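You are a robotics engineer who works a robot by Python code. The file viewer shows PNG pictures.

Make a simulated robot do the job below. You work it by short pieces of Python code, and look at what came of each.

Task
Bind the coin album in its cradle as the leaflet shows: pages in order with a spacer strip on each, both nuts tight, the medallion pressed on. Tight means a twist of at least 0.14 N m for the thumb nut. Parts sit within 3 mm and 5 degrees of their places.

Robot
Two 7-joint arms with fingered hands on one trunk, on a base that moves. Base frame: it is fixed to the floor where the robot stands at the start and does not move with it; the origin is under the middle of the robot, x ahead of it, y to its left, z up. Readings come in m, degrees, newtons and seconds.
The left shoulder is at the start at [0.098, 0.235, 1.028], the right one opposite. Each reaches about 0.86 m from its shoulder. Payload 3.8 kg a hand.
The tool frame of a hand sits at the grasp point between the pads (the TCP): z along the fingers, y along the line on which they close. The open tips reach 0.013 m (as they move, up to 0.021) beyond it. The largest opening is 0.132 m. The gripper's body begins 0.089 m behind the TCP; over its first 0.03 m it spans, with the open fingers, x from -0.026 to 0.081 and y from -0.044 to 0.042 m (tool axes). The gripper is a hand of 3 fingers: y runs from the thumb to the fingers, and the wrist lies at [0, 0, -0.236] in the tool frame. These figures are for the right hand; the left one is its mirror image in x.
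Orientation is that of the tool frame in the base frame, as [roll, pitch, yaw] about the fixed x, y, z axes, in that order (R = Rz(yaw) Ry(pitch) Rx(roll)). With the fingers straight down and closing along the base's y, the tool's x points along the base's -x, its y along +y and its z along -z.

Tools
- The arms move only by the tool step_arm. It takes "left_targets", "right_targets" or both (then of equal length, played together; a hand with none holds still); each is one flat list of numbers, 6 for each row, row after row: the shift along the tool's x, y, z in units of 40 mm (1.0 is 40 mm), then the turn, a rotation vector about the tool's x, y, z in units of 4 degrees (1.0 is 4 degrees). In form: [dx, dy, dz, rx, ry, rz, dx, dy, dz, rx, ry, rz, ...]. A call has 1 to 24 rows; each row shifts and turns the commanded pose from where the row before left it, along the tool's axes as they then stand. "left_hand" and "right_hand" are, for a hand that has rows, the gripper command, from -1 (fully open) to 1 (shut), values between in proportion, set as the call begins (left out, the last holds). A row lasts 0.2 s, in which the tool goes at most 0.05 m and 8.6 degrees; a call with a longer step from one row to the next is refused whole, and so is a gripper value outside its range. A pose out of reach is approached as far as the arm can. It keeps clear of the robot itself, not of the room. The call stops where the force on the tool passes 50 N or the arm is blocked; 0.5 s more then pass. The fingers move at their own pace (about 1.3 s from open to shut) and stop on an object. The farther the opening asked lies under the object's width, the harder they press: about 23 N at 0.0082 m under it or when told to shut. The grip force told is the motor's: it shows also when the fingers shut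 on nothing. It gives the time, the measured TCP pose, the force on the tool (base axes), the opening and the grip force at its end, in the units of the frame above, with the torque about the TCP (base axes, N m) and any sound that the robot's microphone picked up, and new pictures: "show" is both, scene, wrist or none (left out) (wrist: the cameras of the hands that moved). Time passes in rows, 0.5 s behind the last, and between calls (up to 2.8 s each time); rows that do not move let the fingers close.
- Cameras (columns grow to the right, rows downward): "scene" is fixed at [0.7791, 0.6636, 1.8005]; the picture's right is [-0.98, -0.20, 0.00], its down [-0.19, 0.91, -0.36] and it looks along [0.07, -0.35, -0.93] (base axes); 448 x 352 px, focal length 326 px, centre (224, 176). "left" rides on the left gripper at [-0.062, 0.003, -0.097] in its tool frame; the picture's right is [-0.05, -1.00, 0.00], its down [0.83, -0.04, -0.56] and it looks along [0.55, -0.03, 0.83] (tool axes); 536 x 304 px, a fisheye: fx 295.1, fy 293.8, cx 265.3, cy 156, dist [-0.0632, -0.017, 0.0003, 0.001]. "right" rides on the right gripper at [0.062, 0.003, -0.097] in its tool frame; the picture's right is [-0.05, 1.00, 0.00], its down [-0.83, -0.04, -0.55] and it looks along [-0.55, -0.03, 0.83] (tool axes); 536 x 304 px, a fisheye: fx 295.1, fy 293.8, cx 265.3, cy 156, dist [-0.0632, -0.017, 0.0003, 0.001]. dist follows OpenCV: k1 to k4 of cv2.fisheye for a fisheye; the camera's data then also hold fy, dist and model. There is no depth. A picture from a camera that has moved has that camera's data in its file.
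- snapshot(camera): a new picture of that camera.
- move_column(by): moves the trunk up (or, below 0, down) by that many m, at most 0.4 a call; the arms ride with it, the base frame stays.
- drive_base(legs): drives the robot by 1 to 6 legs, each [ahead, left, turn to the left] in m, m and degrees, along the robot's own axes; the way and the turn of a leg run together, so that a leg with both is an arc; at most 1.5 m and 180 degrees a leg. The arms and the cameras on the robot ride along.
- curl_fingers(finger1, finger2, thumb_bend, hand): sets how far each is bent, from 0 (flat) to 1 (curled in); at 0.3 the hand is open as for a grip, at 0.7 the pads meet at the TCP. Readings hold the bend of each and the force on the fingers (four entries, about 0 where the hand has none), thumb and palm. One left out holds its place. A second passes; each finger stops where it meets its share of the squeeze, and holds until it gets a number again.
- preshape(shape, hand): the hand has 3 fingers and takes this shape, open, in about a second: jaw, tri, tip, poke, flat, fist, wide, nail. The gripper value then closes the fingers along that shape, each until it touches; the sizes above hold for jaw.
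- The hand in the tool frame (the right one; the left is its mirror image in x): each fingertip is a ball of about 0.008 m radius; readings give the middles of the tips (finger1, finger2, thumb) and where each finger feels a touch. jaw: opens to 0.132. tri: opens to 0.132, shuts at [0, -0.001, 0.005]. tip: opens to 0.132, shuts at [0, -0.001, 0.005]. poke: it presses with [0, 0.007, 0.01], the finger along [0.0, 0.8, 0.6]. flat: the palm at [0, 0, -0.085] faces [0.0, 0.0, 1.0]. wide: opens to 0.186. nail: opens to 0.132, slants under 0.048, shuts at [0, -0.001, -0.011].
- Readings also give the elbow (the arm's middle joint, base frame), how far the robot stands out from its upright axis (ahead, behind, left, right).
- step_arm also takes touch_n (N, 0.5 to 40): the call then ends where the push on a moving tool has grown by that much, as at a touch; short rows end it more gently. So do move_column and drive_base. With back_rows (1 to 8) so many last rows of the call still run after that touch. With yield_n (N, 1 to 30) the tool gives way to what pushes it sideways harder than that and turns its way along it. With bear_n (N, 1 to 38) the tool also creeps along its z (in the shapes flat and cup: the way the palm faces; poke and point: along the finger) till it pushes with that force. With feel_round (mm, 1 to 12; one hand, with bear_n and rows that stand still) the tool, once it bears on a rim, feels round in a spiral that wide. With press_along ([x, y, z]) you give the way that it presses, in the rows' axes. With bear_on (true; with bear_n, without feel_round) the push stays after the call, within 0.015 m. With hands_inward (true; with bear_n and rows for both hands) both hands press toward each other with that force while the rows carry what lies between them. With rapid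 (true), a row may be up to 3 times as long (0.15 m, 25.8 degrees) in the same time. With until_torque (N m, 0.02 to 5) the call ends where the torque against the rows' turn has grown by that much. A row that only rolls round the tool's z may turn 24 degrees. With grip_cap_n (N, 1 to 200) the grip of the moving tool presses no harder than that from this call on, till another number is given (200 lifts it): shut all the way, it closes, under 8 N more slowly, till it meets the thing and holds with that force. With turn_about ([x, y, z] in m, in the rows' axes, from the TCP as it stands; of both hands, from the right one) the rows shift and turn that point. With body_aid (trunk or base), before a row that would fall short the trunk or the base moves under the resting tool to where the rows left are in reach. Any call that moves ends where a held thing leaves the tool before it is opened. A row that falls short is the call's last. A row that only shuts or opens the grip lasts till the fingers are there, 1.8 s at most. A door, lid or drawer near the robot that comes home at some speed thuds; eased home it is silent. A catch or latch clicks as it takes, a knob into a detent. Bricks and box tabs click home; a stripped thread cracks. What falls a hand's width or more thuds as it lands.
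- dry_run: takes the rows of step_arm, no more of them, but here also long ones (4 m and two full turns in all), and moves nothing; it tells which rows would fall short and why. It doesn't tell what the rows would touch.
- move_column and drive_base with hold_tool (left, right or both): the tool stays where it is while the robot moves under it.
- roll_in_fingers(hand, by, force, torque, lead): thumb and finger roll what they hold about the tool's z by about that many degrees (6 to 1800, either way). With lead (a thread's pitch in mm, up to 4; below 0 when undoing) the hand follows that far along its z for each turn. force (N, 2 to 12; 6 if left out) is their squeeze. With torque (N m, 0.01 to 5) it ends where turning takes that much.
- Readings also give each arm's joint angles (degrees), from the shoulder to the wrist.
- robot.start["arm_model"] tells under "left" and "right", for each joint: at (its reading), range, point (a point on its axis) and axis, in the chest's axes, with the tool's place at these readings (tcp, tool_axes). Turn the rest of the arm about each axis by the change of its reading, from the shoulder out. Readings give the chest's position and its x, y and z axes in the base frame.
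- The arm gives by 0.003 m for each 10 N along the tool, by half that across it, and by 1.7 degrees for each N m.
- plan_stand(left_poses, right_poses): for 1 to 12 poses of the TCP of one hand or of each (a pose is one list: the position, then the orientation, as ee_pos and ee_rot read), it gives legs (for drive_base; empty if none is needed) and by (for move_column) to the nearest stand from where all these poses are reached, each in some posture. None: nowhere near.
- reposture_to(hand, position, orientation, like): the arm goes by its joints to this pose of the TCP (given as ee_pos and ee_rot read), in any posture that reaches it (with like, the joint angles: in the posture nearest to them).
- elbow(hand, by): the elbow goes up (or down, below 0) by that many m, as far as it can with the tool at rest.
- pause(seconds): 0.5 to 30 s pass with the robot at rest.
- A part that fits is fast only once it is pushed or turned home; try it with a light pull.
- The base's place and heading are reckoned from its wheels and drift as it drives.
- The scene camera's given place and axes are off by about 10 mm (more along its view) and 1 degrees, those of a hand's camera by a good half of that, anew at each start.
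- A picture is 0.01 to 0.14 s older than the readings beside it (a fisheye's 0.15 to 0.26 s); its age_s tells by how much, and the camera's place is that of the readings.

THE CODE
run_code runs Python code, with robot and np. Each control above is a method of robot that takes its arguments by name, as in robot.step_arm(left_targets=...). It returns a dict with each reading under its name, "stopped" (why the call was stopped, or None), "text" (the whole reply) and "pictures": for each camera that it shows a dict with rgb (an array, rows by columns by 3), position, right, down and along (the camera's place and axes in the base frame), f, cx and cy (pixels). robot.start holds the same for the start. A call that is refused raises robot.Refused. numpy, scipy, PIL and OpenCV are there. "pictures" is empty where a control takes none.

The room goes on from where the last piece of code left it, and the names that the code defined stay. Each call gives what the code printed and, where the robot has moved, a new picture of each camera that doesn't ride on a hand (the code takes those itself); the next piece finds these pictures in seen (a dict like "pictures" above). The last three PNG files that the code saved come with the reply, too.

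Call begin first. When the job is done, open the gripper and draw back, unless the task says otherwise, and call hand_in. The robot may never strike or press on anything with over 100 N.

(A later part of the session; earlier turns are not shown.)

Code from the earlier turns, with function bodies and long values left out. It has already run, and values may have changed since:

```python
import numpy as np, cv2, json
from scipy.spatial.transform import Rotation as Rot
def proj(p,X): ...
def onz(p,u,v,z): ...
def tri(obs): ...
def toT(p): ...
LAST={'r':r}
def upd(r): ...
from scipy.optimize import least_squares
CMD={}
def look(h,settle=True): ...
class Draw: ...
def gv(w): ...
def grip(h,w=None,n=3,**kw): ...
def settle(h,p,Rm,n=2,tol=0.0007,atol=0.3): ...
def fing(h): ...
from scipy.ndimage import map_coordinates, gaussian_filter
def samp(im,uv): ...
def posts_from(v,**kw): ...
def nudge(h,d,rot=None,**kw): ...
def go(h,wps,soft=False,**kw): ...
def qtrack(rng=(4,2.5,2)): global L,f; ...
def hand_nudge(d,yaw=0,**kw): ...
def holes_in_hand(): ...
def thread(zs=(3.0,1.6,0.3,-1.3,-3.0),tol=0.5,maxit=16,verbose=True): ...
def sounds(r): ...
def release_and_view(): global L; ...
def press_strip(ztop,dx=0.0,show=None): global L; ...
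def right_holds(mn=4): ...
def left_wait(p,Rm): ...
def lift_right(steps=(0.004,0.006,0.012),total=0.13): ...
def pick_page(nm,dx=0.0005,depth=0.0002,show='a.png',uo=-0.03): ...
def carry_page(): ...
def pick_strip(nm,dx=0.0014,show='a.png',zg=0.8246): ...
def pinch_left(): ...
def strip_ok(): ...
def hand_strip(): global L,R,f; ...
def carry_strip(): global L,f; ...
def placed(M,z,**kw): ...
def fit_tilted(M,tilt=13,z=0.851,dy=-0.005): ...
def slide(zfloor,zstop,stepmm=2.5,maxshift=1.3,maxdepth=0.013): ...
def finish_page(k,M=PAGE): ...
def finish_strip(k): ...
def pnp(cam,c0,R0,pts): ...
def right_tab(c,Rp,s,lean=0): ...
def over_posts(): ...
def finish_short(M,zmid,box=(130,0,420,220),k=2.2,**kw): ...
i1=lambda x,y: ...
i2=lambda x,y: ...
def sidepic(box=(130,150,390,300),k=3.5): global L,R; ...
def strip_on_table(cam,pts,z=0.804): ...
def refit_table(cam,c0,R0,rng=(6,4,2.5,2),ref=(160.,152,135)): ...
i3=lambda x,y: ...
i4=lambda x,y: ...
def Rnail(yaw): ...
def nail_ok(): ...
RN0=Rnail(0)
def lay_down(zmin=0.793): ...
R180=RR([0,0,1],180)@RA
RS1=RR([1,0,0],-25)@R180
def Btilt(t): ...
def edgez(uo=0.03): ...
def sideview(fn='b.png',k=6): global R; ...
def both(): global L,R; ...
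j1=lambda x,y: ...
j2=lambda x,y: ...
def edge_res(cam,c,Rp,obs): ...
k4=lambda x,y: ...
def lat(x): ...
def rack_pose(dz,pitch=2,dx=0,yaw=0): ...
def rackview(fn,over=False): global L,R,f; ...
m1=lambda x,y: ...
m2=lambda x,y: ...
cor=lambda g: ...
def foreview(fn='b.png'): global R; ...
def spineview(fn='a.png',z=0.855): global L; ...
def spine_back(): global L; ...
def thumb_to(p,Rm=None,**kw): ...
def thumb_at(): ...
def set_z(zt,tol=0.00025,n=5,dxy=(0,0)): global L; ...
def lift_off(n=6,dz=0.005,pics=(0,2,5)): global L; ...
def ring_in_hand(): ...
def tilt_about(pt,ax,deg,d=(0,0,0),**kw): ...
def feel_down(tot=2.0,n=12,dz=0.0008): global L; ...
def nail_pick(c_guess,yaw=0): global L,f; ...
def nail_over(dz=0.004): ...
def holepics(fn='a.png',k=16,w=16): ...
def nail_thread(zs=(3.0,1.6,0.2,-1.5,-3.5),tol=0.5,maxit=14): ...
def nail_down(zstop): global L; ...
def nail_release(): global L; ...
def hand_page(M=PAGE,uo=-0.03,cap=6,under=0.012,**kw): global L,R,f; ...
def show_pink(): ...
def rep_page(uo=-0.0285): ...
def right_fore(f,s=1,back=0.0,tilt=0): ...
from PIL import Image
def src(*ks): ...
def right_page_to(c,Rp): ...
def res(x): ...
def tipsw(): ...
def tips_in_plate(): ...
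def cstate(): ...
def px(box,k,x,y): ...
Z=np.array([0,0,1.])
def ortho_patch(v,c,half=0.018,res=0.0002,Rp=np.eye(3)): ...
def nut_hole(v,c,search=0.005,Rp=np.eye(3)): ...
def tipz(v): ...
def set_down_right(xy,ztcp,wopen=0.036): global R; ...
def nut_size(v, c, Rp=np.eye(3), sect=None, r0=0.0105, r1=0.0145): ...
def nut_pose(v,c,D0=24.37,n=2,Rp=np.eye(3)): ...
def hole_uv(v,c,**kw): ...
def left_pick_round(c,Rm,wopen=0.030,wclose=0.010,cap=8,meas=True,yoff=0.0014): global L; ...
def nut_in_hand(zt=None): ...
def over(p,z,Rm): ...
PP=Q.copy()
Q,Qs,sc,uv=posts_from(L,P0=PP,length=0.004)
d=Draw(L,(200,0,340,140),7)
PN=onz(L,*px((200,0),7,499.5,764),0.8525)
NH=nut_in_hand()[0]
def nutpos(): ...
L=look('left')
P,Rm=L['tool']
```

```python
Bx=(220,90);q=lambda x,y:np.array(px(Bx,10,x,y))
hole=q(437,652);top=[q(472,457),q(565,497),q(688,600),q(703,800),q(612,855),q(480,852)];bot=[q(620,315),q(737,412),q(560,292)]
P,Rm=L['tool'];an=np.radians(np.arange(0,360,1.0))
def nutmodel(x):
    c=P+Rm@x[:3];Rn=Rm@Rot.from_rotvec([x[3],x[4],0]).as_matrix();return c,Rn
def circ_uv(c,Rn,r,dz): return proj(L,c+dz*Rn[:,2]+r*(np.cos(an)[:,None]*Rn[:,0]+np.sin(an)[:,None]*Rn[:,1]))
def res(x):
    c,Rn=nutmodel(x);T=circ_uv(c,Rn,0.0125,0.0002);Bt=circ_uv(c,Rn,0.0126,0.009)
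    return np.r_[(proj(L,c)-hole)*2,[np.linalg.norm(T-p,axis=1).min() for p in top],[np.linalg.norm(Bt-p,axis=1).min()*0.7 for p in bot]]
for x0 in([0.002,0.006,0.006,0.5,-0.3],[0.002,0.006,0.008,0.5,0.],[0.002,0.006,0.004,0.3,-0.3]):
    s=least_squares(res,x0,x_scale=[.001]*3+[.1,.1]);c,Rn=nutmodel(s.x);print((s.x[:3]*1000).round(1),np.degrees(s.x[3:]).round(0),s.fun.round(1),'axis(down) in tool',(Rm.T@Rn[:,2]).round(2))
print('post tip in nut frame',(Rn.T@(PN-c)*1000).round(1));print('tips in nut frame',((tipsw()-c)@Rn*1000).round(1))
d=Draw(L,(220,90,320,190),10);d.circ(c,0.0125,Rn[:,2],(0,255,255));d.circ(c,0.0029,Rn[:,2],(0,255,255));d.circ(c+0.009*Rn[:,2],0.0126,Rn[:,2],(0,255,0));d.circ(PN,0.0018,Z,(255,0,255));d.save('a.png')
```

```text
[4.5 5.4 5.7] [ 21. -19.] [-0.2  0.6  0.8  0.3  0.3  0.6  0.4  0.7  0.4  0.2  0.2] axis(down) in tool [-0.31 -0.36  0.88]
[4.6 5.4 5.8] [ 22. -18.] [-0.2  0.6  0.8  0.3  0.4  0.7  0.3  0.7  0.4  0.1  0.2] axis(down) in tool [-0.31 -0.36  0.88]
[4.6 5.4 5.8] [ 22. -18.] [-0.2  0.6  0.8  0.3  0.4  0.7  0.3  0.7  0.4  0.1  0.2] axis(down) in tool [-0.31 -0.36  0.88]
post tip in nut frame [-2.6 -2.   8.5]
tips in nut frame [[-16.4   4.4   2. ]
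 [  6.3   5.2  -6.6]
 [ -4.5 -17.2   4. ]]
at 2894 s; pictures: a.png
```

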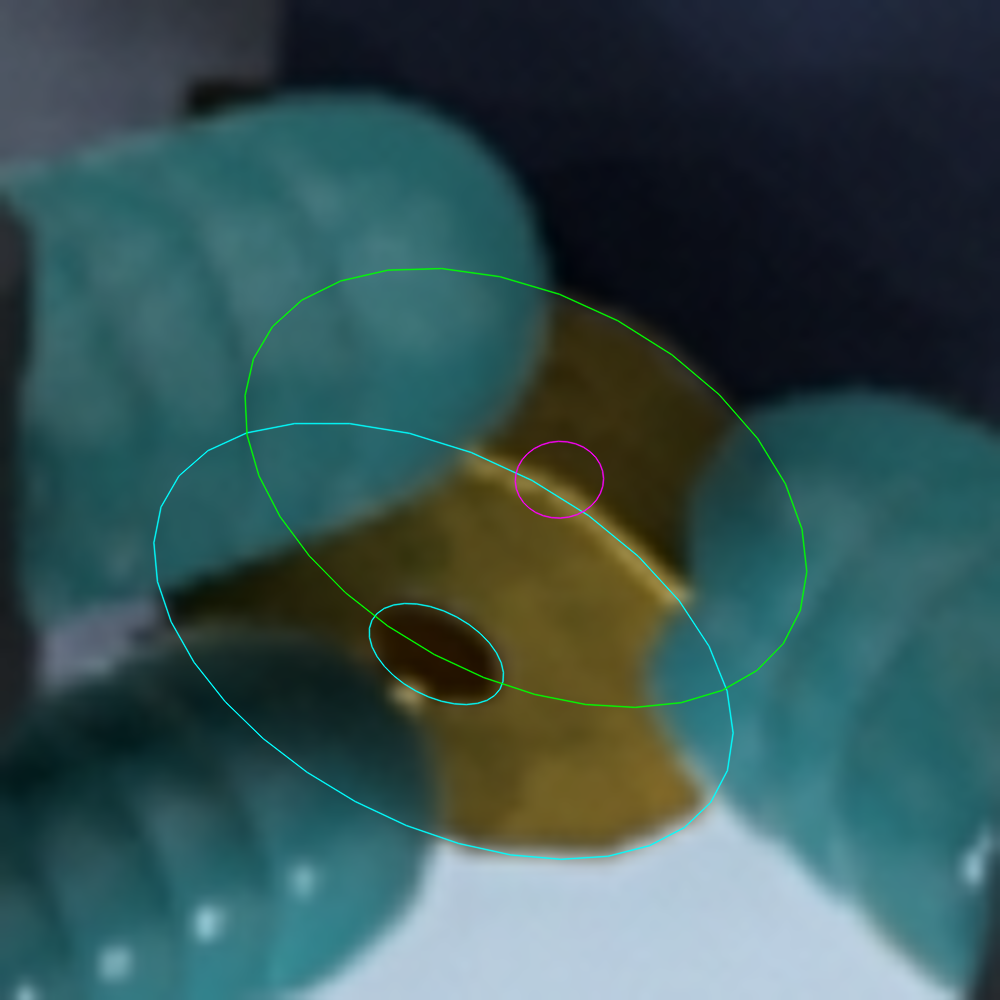

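```python
b=LAST['r']['left_bend'];print(b)
r=upd(robot.curl_fingers(hand='left',finger1=b[0]-0.03,thumb_bend=b[2]-0.03));L=look('left');fing('left');print(LAST['r']['left_bend'],LAST['r'].get('left_touch'),L['tool'][0],toT(LAST['r']['left_mean force']),sounds(r))
Draw(L,(220,90,320,190),10).save('a.png')
```

```text
[0.7, 0.68, 0.67]
left w 0.0165 gf 0.4 ff [0.0, 0.9, 0.1, 0.1, 0.2, 0.0] tips [[-0.0118, 0.0122, 0.0041], [0.0117, 0.0135, 0.0047], [0.0004, -0.017, 0.0026]] F [-0.4  0.8  1.1]
[0.68, 0.67, 0.64] [None, [0.0091, 0.0115, 0.0087], None] [0.315  1.1089 0.8638] [-0.7349 -0.063   1.03  ] []
at 2895 s; pictures: scene, a.png
```

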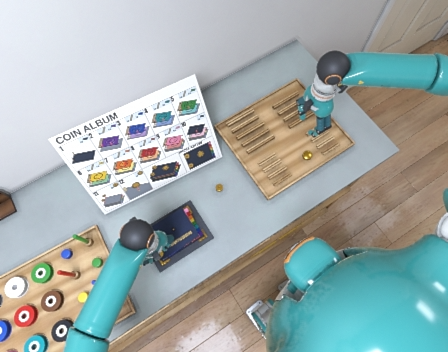

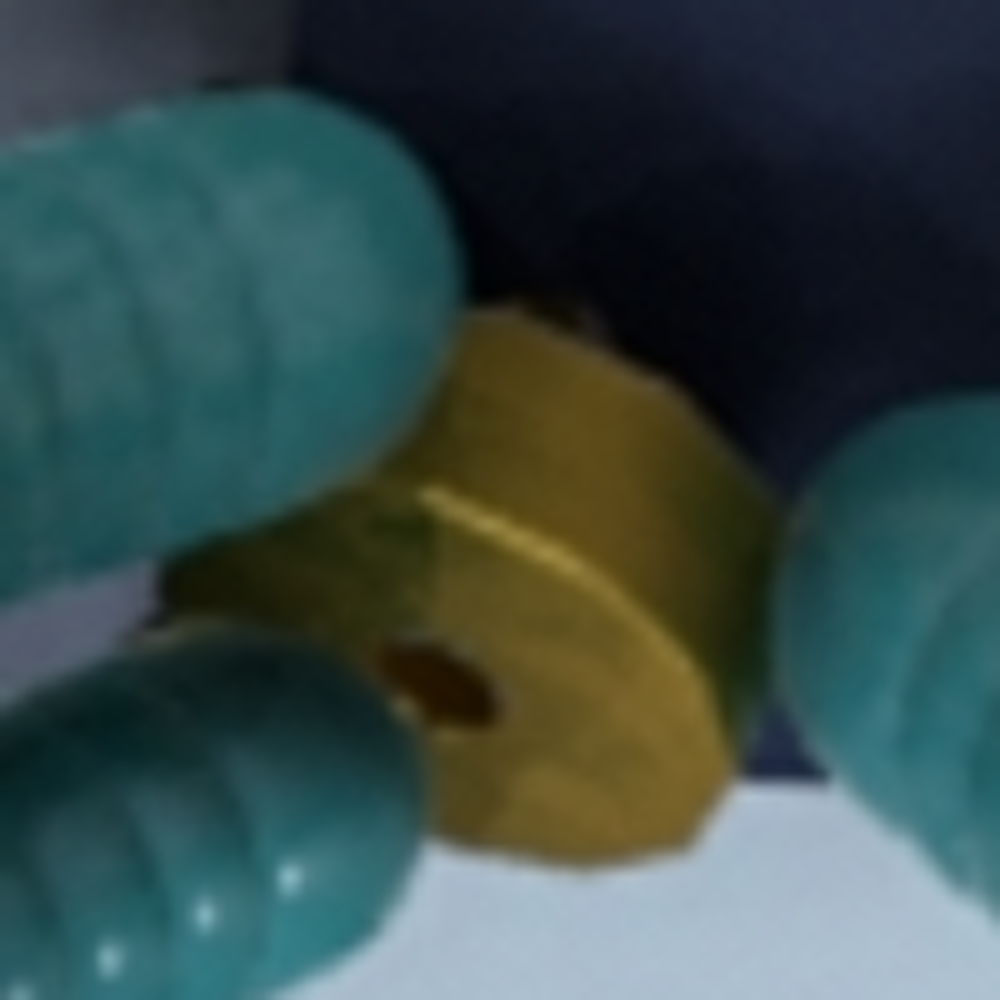

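```python
def fit_tilted_nut(hole,top,bot,x0,box=(220,90),k=10):
    global nc,nR
    P,Rm=L['tool'];q=lambda p:np.array(px(box,k,*p));hole=q(hole);top=[q(p) for p in top];bot=[q(p) for p in bot]
    def model(x): return P+Rm@x[:3],Rm@Rot.from_rotvec([x[3],x[4],0]).as_matrix()
    def res(x):
        c,Rn=model(x);T=circ_uv(c,Rn,0.0124,0.0002);Bt=circ_uv(c,Rn,0.0126,0.009)
        return np.r_[(proj(L,c)-hole)*2,[np.linalg.norm(T-p,axis=1).min() for p in top],[np.linalg.norm(Bt-p,axis=1).min()*0.7 for p in bot]]
    s=least_squares(res,x0,x_scale=[.001]*3+[.1,.1]);nc,nR=model(s.x)
    print((s.x[:3]*1000).round(1),np.degrees(s.x[3:]).round(0),s.fun.round(1),'axis in tool',(Rm.T@nR[:,2]).round(2),'tilt',np.degrees(np.arccos(-nR[2,2])).round(0))
    print('post tip in nut frame',(nR.T@(PN-nc)*1000).round(1),'tips',((tipsw()-nc)@nR*1000).round(1).tolist(),'low edge z',round(nc[2]+0.009*nR[2,2]-0.0126*np.sqrt(1-nR[2,2]**2),4))
    d=Draw(L,(box[0],box[1],box[0]+100,box[1]+100),10);d.circ(nc,0.0125,nR[:,2],(0,255,255));d.circ(nc,0.0029,nR[:,2],(0,255,255));d.circ(nc+0.009*nR[:,2],0.0126,nR[:,2],(0,255,0));d.circ(PN,0.0018,Z,(255,0,255));d.circ(np.array([PN[0],PN[1],0.8417]),0.0032,Z,(255,0,255));d.save('a.png')
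fit_tilted_nut((437,683),[(425,495),(560,555),(690,680),(733,785),(692,850),(590,870),(440,838),(165,585)],[(505,310),(668,385),(785,515)],[0.005,0.005,0.006,0.4,-0.4])
```

```text
[4.8 5.4 4. ] [ 24. -24.] [-0.1  0.3  0.4  0.2  0.2  0.2  0.1  0.1  0.3  0.1  0.1  0.3  0.3] axis in tool [-0.39 -0.4   0.83] tilt 34.0
post tip in nut frame [-1.1 -1.2 10. ] tips [[-15.7, 7.7, 3.9], [5.9, 7.1, -5.4], [-2.6, -20.6, 9.6]] low edge z 0.8453
at 2895 s; pictures: a.png
```

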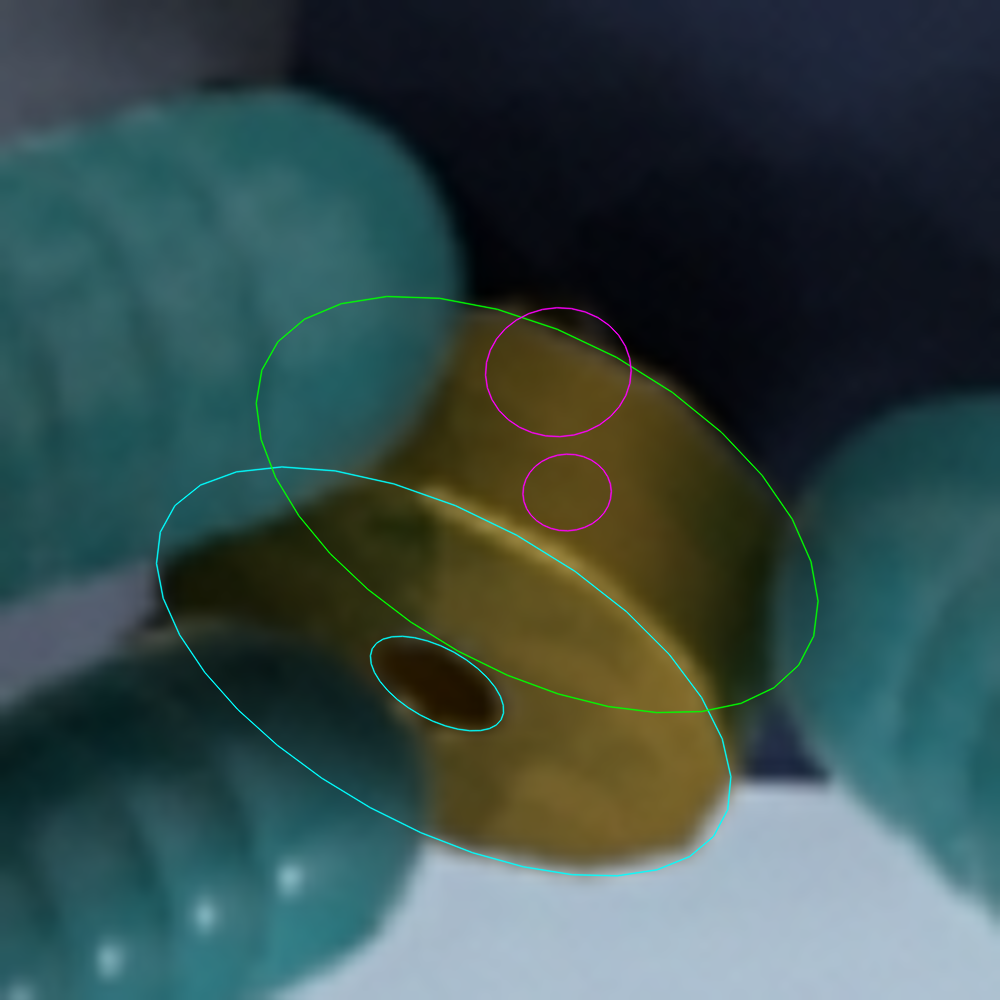

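```python
b=LAST['r']['left_bend'];r=upd(robot.curl_fingers(hand='left',finger1=b[0]-0.035,thumb_bend=b[2]-0.015));L=look('left');fing('left')
CMD['left']=L['tool'];ims=[]
for i in range(4):
    f2=LAST['r']['left_finger forces'][1];dz=0.0009+0.0006*(f2-1.0)
    nudge('left',[0.0011,-0.0011,float(np.clip(dz,0,0.002))],step=0.001);L=look('left');print(L['tool'][0],LAST['r']['left_finger forces'],LAST['r'].get('left_touch'),toT(LAST['r']['left_mean force']).round(1))
    ims.append(np.array(Draw(L,(215,85,325,195),5).im))
    if LAST['r']['left_finger forces'][1]>3: break
while len(ims)<4: ims.append(ims[-1]*0)
Image.fromarray(np.vstack([np.hstack(ims[:2]),np.hstack(ims[2:])])).save('a.png')
```

```text
left w 0.0262 gf 0.0 ff [0.0, 0.5, 0.0, 0.0, 0.1, 0.0] tips [[-0.0125, 0.0169, 0.0048], [0.0117, 0.0135, 0.0047], [0.0007, -0.022, 0.0047]] F [0.1 0.4 0. ]
[0.3168 1.1059 0.862 ] [0.1, 1.3, 0.0, 0.1, 0.0, 0.0] [None, [0.0081, 0.0131, 0.0129], None] [-1.   1.3 -0.1]
[0.3183 1.1055 0.8648] [0.0, 2.1, 0.1, 0.0, 0.0, 0.1] [None, [0.0082, 0.0134, 0.0135], None] [-0.7  1.9  0.7]
[0.3189 1.1043 0.8678] [0.0, 3.4, 0.0, 0.1, 0.0, 0.0] [None, [0.0097, 0.0159, 0.012], None] [-1.   2.5  1.7]
at 2900 s; pictures: scene, a.png
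```

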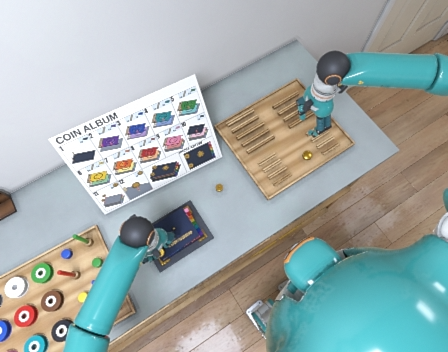

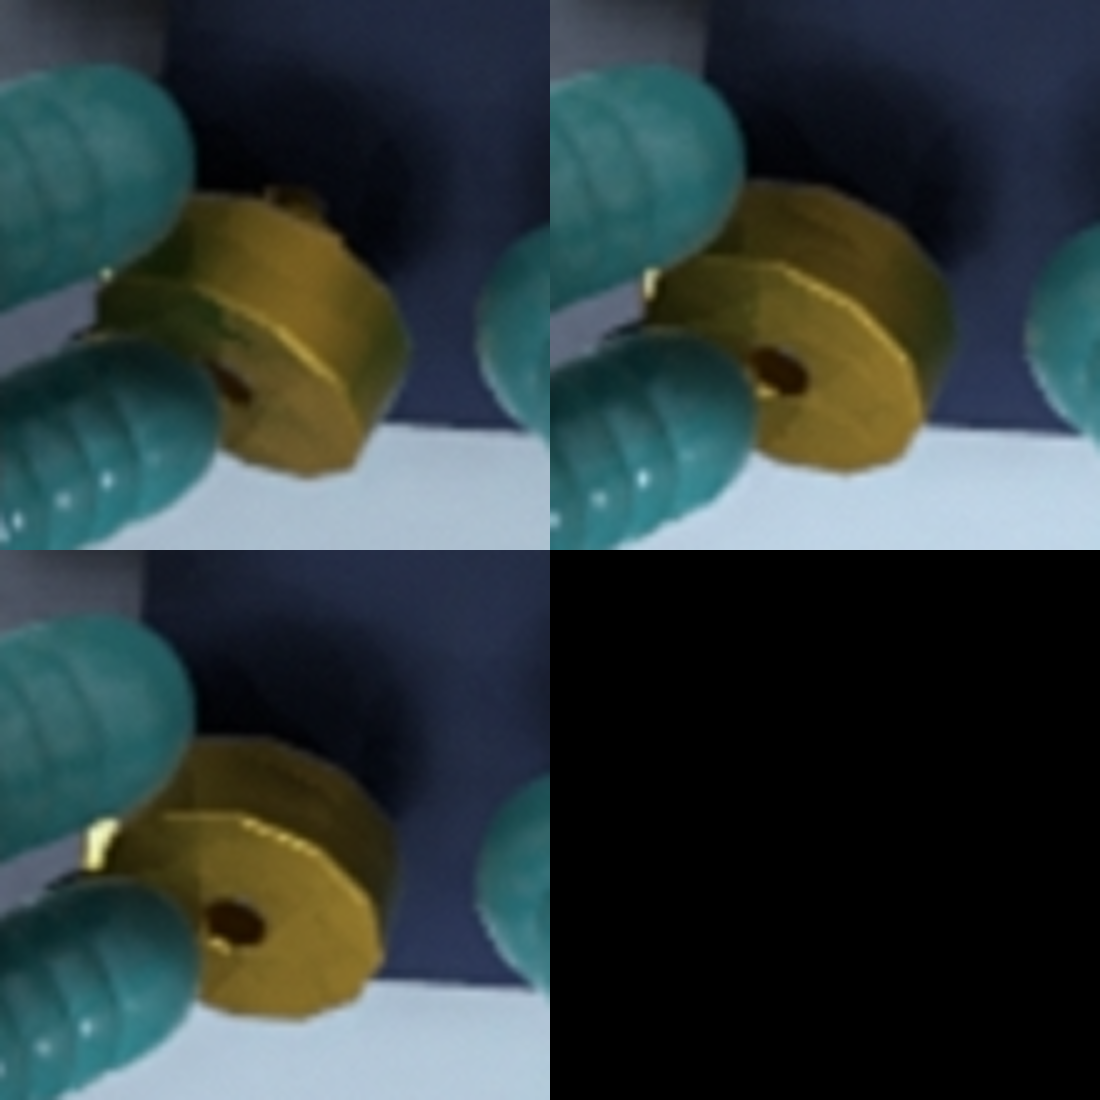

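```python
fit_tilted_nut((236,373),[(170,263),(242,264),(310,298),(365,355),(384,410),(362,452),(300,470),(232,462),(110,305)],[(205,186),(262,187),(335,222),(388,280)],[0.005,0.005,0.006,0.3,-0.2],box=(215,85),k=5)
CMD['left']=L['tool'];ims=[]
for i in range(4):
    f2=LAST['r']['left_finger forces'][1]
    nudge('left',[0.0005,-0.0004,0.0012 if f2>1.5 else 0.0005],step=0.001);L=look('left');print(L['tool'][0],LAST['r']['left_finger forces'],LAST['r'].get('left_touch'),toT(LAST['r']['left_mean force']).round(1),sounds(LAST['r']))
    ims.append(np.array(Draw(L,(215,85,325,195),5).im))
    if LAST['r']['left_finger forces'][1]>4.5 or LAST['r']['left_finger forces'][1]<0.3: break
while len(ims)<4: ims.append(ims[-1]*0)
Image.fromarray(np.vstack([np.hstack(ims[:2]),np.hstack(ims[2:])])).save('b.png')
```

```text
[8.9 5.7 9.3] [ 20. -15.] [0.4 0.3 0.5 0.5 0.1 0.1 0.8 0.5 0.4 0.1 0.8 0.7 0.5 0.4 1.2] axis in tool [-0.26 -0.34  0.91] tilt 25.0
post tip in nut frame [-3.4  1.5  7. ] tips [[-22.4, 10.0, -2.4], [1.0, 8.5, -7.8], [-7.9, -27.2, 7.3]] low edge z 0.845
[0.32   1.1051 0.8679] [0.0, 2.8, 0.0, 0.0, 0.1, 0.0] [None, [0.0075, 0.015, 0.0136], None] [-0.5  1.8  0.9] []
[0.3203 1.104  0.8689] [0.0, 3.7, 0.0, 0.0, 0.0, 0.0] [None, [0.0075, 0.0144, 0.0133], None] [-0.3  2.2  2. ] []
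[0.3216 1.1032 0.8704] [0.0, 3.6, 0.1, 0.0, 0.0, 0.1] [None, [0.0091, 0.0147, 0.0136], None] [0.3 1.9 1. ] []
[0.3221 1.1024 0.8711] [0.0, 5.5, 0.0, 0.1, 0.0, 0.0] [None, [0.0087, 0.0152, 0.0128], None] [0.1 1.8 1.9] []
at 2905 s; pictures: scene, a.png, b.png
```

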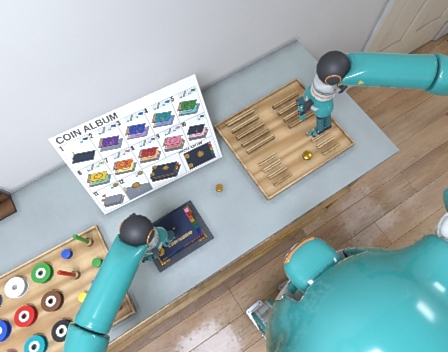

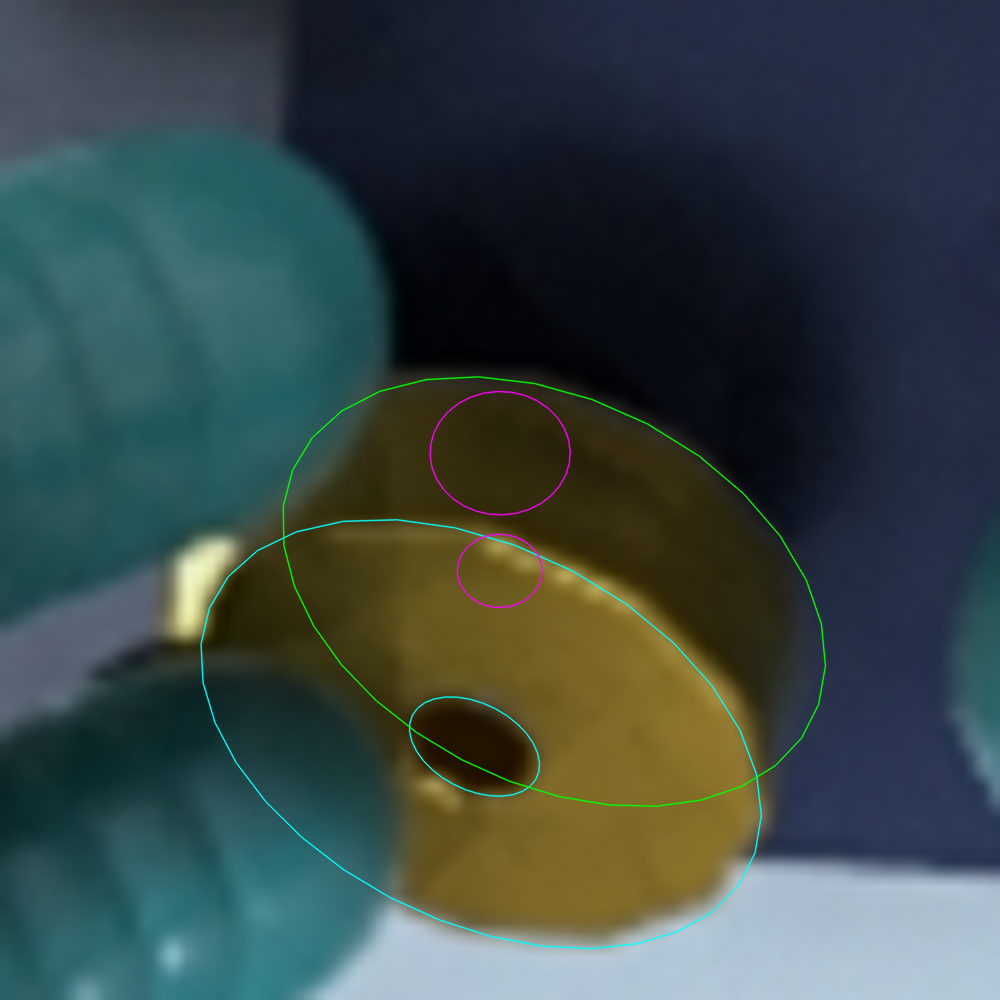

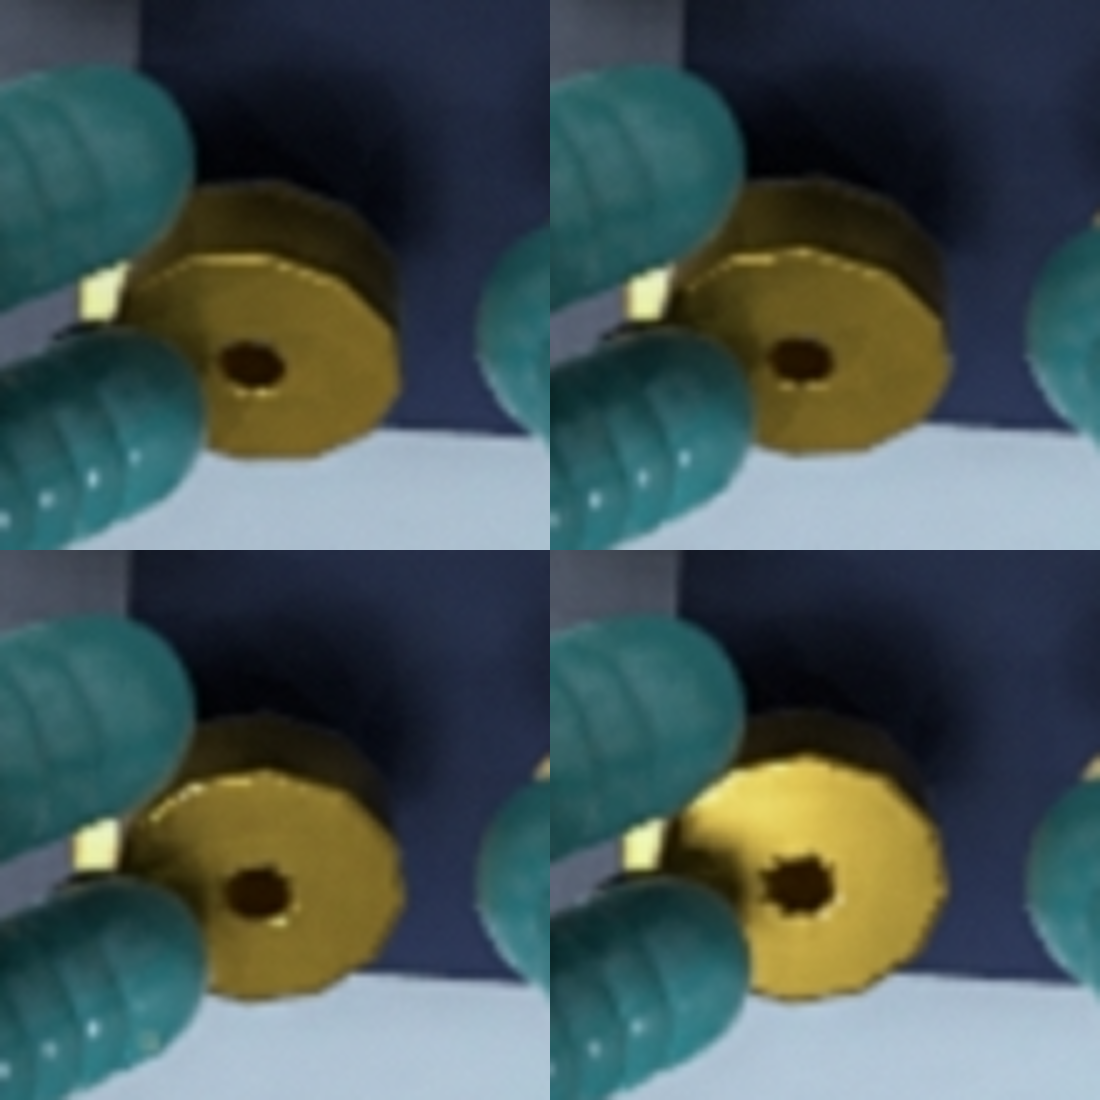

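```python
L=look('left');fing('left');print(LAST['r'].get('left_touch'),L['tool'][0],toT(LAST['r']['left_mean force']).round(1))
q=nut_hole(L,[PN[0],PN[1],0.861],search=0.005);print(q,nut_size(L,q[0]))
Draw(L,(215,85,315,185),10).save('b.png')
```

```text
left w 0.0262 gf 1.7 ff [0.0, 2.7, 0.0, 0.1, 0.0, 0.1] tips [[-0.0125, 0.0169, 0.0048], [0.0125, 0.0163, 0.0044], [0.0007, -0.022, 0.0047]] F [-0.1  0.2  0.1]
[None, [0.0089, 0.0166, 0.0126], None] [0.3221 1.1022 0.8711] [0.6 1.6 0.9]
(array([0.3163, 1.1078, 0.861 ]), -1.23, np.float64(6.02)) (np.float64(23.14), array([ 0.4, -0.8]), 53)
at 2905 s; pictures: scene, b.png
```

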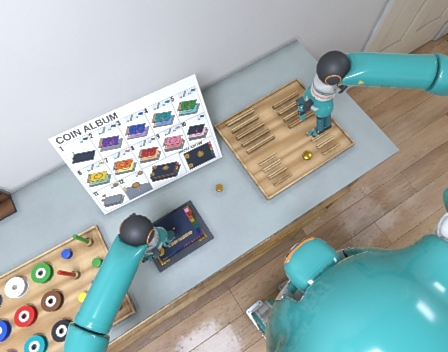

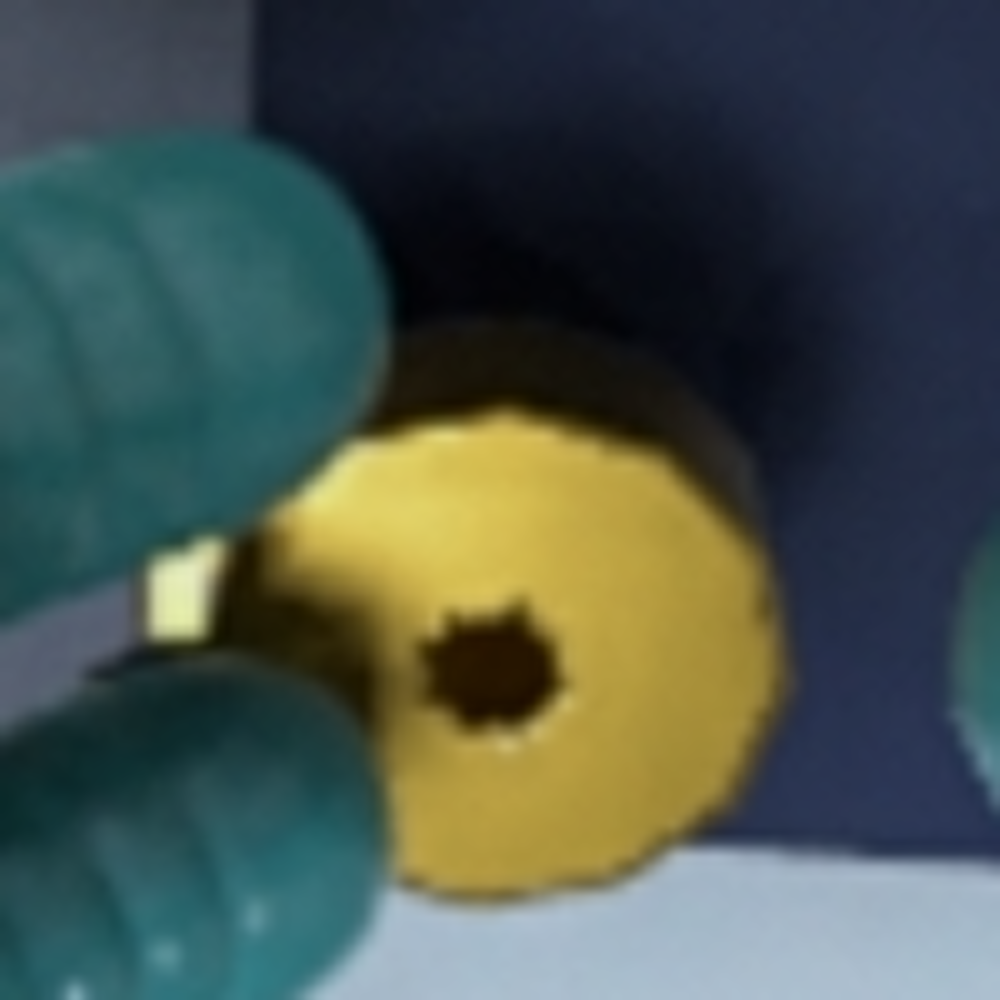

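```python
CMD['left']=L['tool'];ims=[]
for i in range(4):
    nudge('left',[-0.0003,0.0008,0.0011],step=0.001);L=look('left');print(L['tool'][0],LAST['r']['left_finger forces'],LAST['r'].get('left_touch'),toT(LAST['r']['left_mean force']).round(1),sounds(LAST['r']),nut_hole(L,[PN[0],PN[1],0.860])[0])
    ims.append(np.array(Draw(L,(215,85,325,195),5).im))
Image.fromarray(np.vstack([np.hstack(ims[:2]),np.hstack(ims[2:])])).save('b.png')
```

```text
[0.3204 1.1028 0.8729] [0.0, 0.8, 0.0, 0.1, 0.0, 0.1] [None, [0.0069, 0.0148, 0.0147], None] [ 0.3  0.9 -0.4] [] [0.3143 1.1081 0.86  ]
[0.3212 1.1026 0.8742] [0.0, 0.0, 0.0, 0.1, 0.0, 0.0] None [-0.2  0.1 -0. ] [] [0.3152 1.1085 0.86  ]
[0.3215 1.1054 0.8743] [0.1, 0.0, 0.0, 0.1, 0.0, 0.1] None [-0.2  0.5  0.3] [] [0.3162 1.1086 0.86  ]
[0.3205 1.1058 0.876 ] [0.1, 0.0, 0.0, 0.0, 0.0, 0.0] None [-0.1  0.  -0.3] [] [0.3149 1.1089 0.86  ]
at 2910 s; pictures: scene, b.png
```

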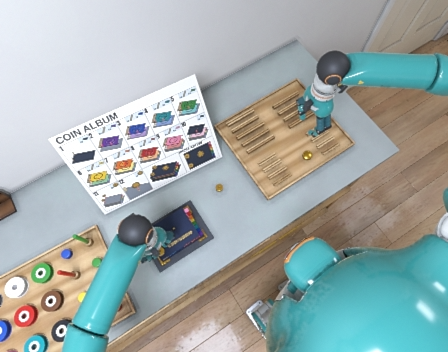

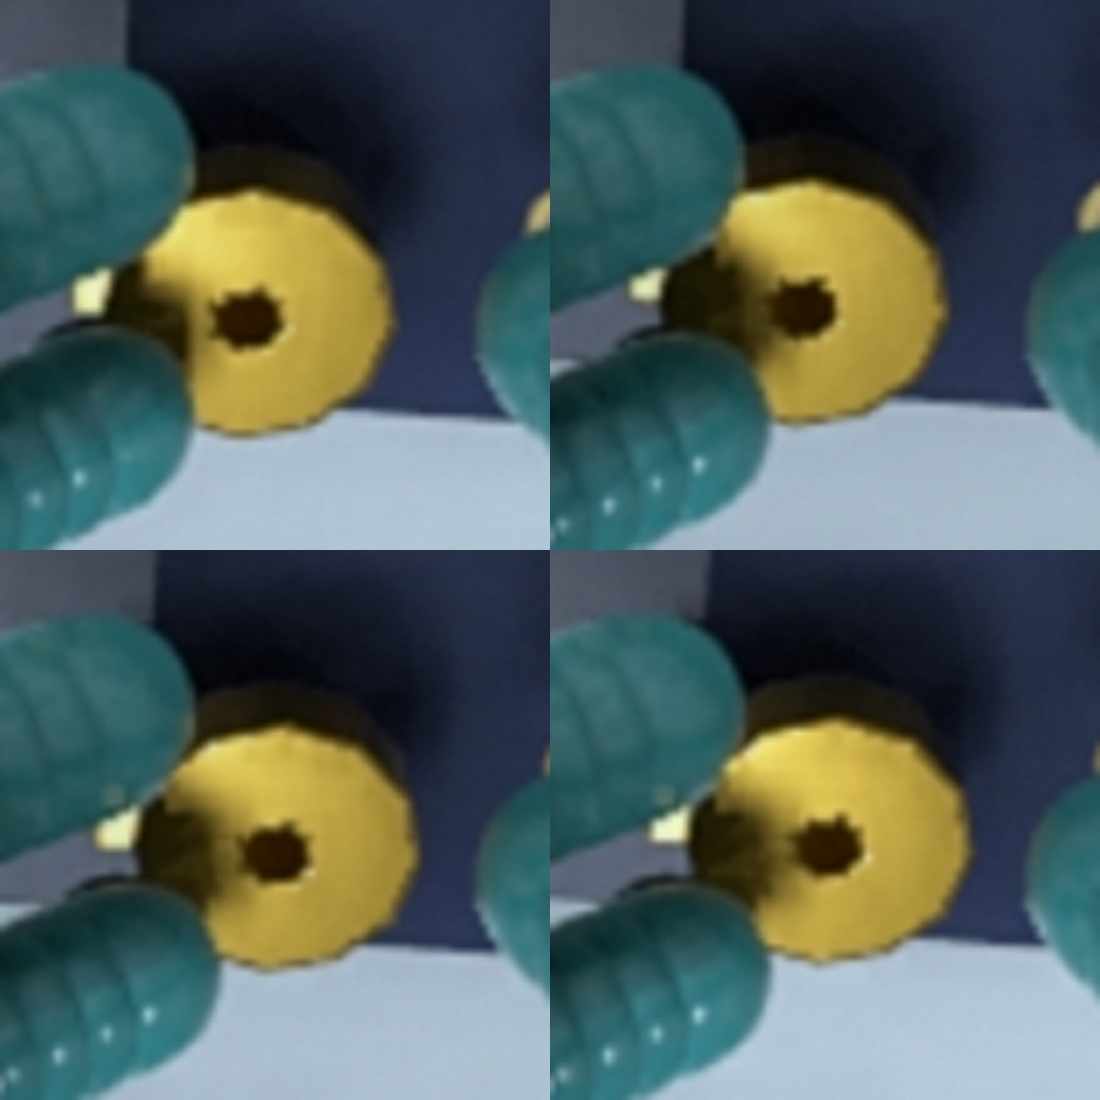

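```python
CMD['left']=L['tool'];nudge('left',[0,0,0.012],step=0.004);grip('left',0.06,n=4,grip_cap_n=10)
def nut_tri(c,ps=((-0.05,0),(0.03,0)),z=0.888):
    global L
    VV=[]
    for dx,dy in ps:
        go('left',[([c[0]+dx,c[1]+dy,z],RN0)],step=0.02);L=look('left');VV.append(L)
    X_,e_=tri([(v,*hole_uv(v,c)) for v in VV]);print('nut',X_,e_,[nut_size(v,nut_hole(v,X_)[0])[0] for v in VV]);return X_
X1=nut_tri(np.array([0.315,1.1088,0.860]))
go('left',[([0.345,1.08,0.925],RN0)],step=0.02)
spineview('a.png',z=0.868);u=proj(L,X1).astype(int);Draw(L,(u[0]-50,u[1]-55,u[0]+50,u[1]+30),10).save('b.png');Vs=L
go('left',[([0.346,1.11,0.91],RS1),([0.345,1.08,0.925],R180)],step=0.03,ang=8);print(LAST['r']['left_joint angles'])
```

```text
nut [0.3154 1.1075 0.8599] [0.0001, 0.0001] [np.float64(24.15), np.float64(23.75)]
[63.8, 64.0, -48.9, 108.0, -98.0, 96.0, 54.9]
at 2923 s; pictures: scene, a.png, b.png
```

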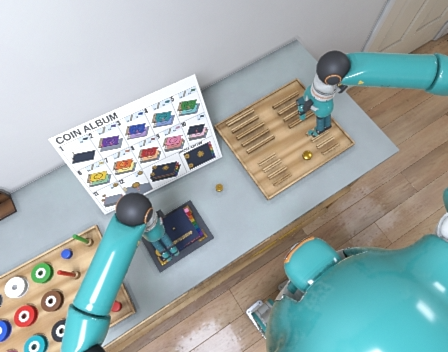

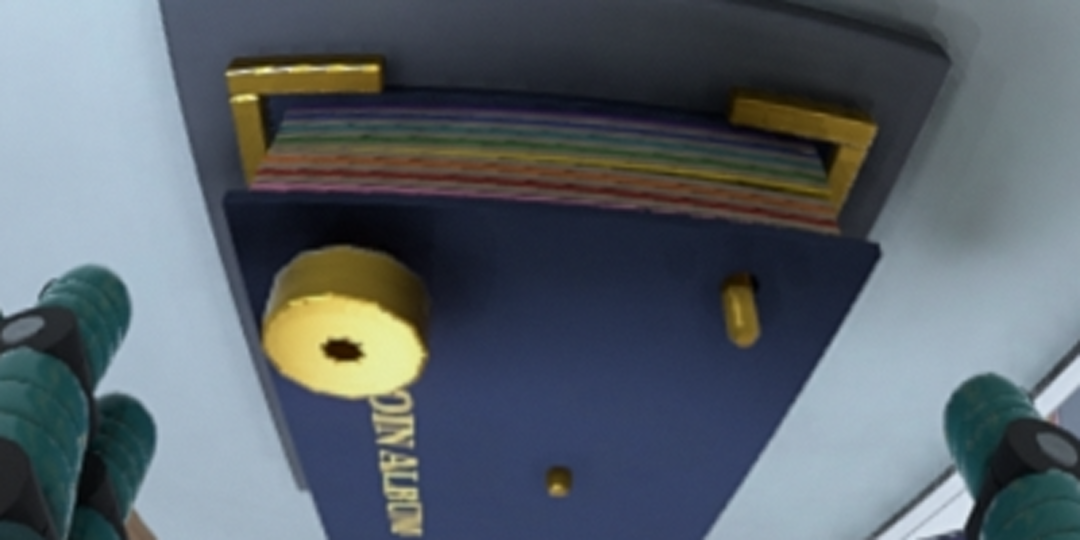

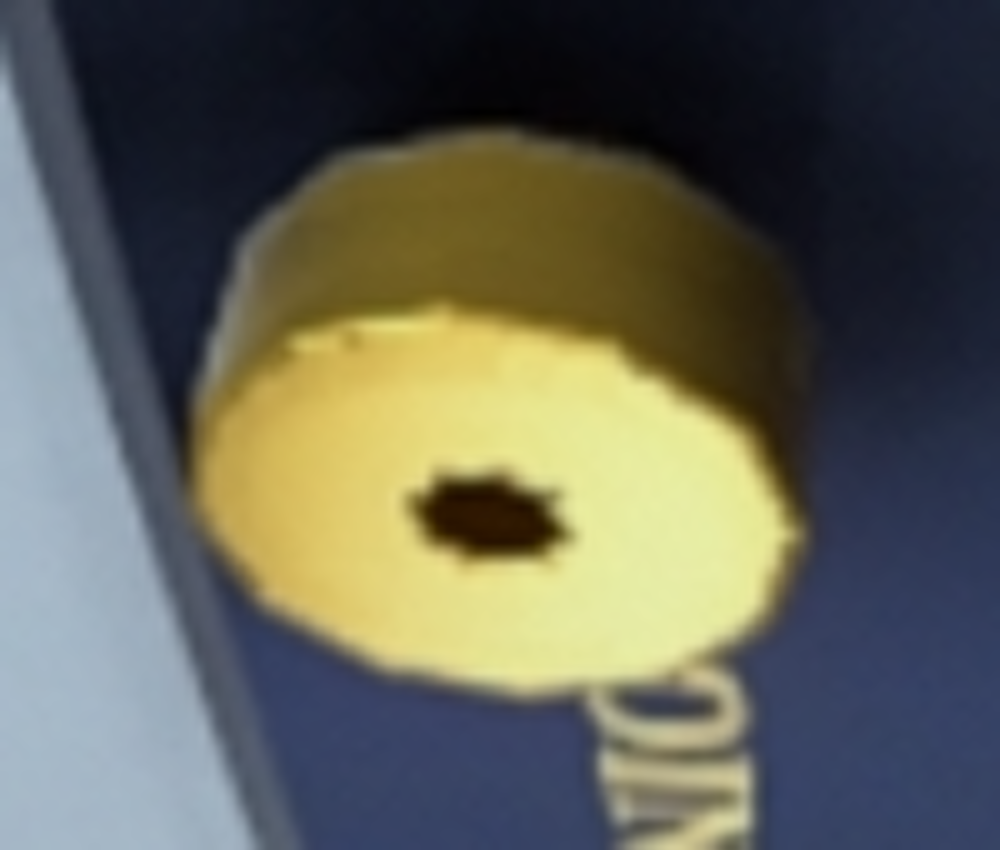

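```python
print(R180.round(3))
def centre_on(c,Rm,zball,yoff=0.002,wopen=0.032,n=6):
    global L
    c=np.array(c,float)
    go('left',[(np.array([c[0],c[1],0.885])-yoff*Rm[:,1],Rm)],step=0.02,ang=8,grip=gv(wopen),grip_cap_n=10);L=look('left');c=nut_hole(L,c)[0]
    CMD['left']=L['tool'];go('left',[(np.array([c[0],c[1],zball+0.005+0.004])-yoff*Rm[:,1],Rm)],step=0.005,touch_n=3,check=False);L=look('left')
    for i in range(n):
        c=nut_hole(L,c)[0];P=L['tool'][0];t=np.array([c[0],c[1],zball+0.0048])-yoff*Rm[:,1];e=t-P
        if np.linalg.norm(e[:2])<0.0007 and abs(e[2])<0.0006: break
        nudge('left',e*np.where(abs(e)>0.002,1,0.7),step=0.002);L=look('left');ff=LAST['r']['left_finger forces']
        if ff[0]+ff[1]+ff[4]>1: print('contact',ff);break
    P,Rt=L['tool'];print('nut in tool',(Rt.T@(c-P)*1000).round(1),'tips z',tipz(L),'tilt',np.degrees(np.arcsin(Rt[:2,2])).round(1));return c
C1=centre_on([0.3154,1.1075,0.859],R180,0.8535)
Draw(L,(170,70,370,230),5).save('a.png')
```

```text
[[-0. -1.  0.]
 [-1.  0.  0.]
 [ 0.  0. -1.]]
nut in tool [-0.4  2.2 -1.1] tips z [0.8531 0.8536 0.8532] tilt [0.2 0.1]
at 2931 s; pictures: scene, a.png
```

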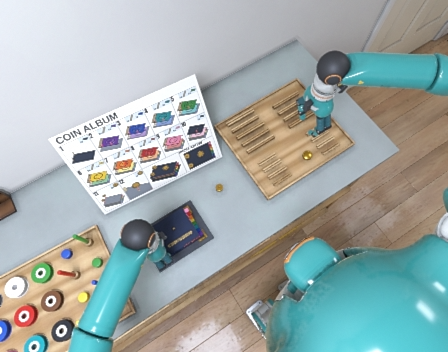

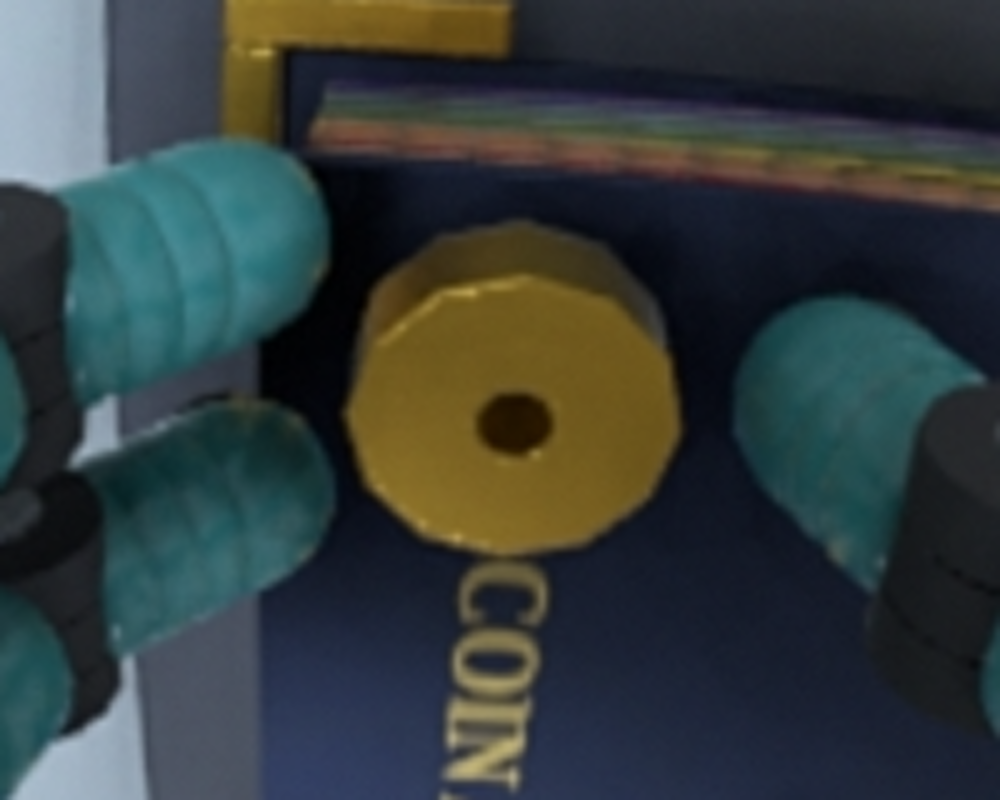

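```python
def poly_phase(v,c):
    # phase (deg, mod 30, world yaw) of the 12-gon's corners
    an=np.radians(np.arange(0,360,2.0));rs=np.arange(0.0105,0.0145,0.00004);D=np.c_[np.cos(an),np.sin(an),0*an]
    im=gaussian_filter(v['rgb'].astype(float),(0.5,0.5,0));P=lambda o:samp(im,proj(v,(np.array(c)+D[:,None]*(rs+o)[None,:,None]).reshape(-1,3))).reshape(len(an),len(rs),3)
    yl=lambda q:(q[...,0]+q[...,1])/2-q[...,2]*0.9
    g=yl(P(-0.0003))-yl(P(0.0003));re=rs[g.argmax(1)];ok=g.max(1)>8
    A=np.c_[np.ones(len(an)),np.cos(an),np.sin(an),np.cos(2*an),np.sin(2*an),np.cos(12*an),np.sin(12*an)];w=ok*1.0
    for _ in range(6):
        x=np.linalg.lstsq(A*w[:,None],re*w,rcond=None)[0];e=re-A@x;w=ok/(1+(e/0.0003)**2)
    return round(np.degrees(np.arctan2(x[6],x[5]))/12%30,1),round(np.hypot(x[5],x[6])*1000,2)
L0=L;print(poly_phase(L,C1));t0=LAST['r']['clock']
r=upd(robot.roll_in_fingers(hand='left',by=100,force=5,torque=0.1));print(r['text'][:1500]);print(r['clock']-t0)
L=look('left');q=nut_hole(L,C1);print(q,poly_phase(L,q[0]),L['tool'][0]);Draw(L,(170,70,370,230),5).save('a.png')
```

```text
(np.float64(29.8), np.float64(0.15))
clock: 2939.8
left_ee_pos: [1.0119, 0.5511, 0.8586]
left_ee_rot: [179.7, 0.2, 124.6]
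left_contact_force: [0.6, -0.2, -0.7]
left_mean force: [-0.42, 0.16, 0.03]
left_wrist_torque: [0.02, -0.02, 0.02]
left_width: 0.0237
left_finger_force: 0.1
left_shape: tip
left_bend: [0.63, 0.62, 0.63]
left_finger forces: [0.0, 0.0, 0.0, 0.0, 0.0, 0.0]
left_fingertips: [[-0.0125, 0.0202, 0.0047], [0.0126, 0.0205, 0.0051], [0.0004, -0.0216, 0.0051]]
left_joint angles: [56.8, 69.0, -54.6, 112.5, -102.7, 85.9, -45.6]
left_elbow: [1.0291, 0.8481, 1.1228]
right_ee_pos: [0.6506, 0.1347, 0.9758]
right_ee_rot: [179.9, 0.4, -137.1]
right_contact_force: [-0.6, -0.3, -1.0]
right_mean force: [0.09, -0.03, -0.09]
right_wrist_torque: [0.0, 0.0, 0.0]
right_width: 0.0365
right_finger_force: 0.0
right_shape: jaw
right_bend: [0.59, 0.59, 0.59]
right_finger forces: [0.0, 0.0, 0.0, 0.0, 0.0, 0.1]
right_fingertips: [[0.0125, 0.0255, 0.0056], [-0.0125, 0.0257, 0.0044], [-0.0003, -0.0275, 0.004]]
right_joint angles: [84.4, 72.9, -69.8, 104.0, -84.1, 87.0, 51.0]
right_elbow: [0.3483, 0.142, 1.2225]
trunk travel left (down, up): [-0.476, 0.006]
robot x, y, heading: [0.5218, 0.6498, -45.8]
stands out: [0.524, 0.28, 0.568, 0.551]
chest position: [0.5185, 0.6582, 1.1797]
chest axes: [[0.6893, -0.7084, -0.1514], [0.7167, 0.6974, 0.0], [0.1056, -0.1085, 0.9885]]
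fingers rolled: 100.0
strokes: 2
8.5
(array([0.3166, 1.1091, 0.859 ]), -1.42, np.float64(5.84)) (np.float64(21.1), np.float64(0.15)) [0.3163 1.1068 0.8583]
at 2940 s; pictures: scene, a.png
```

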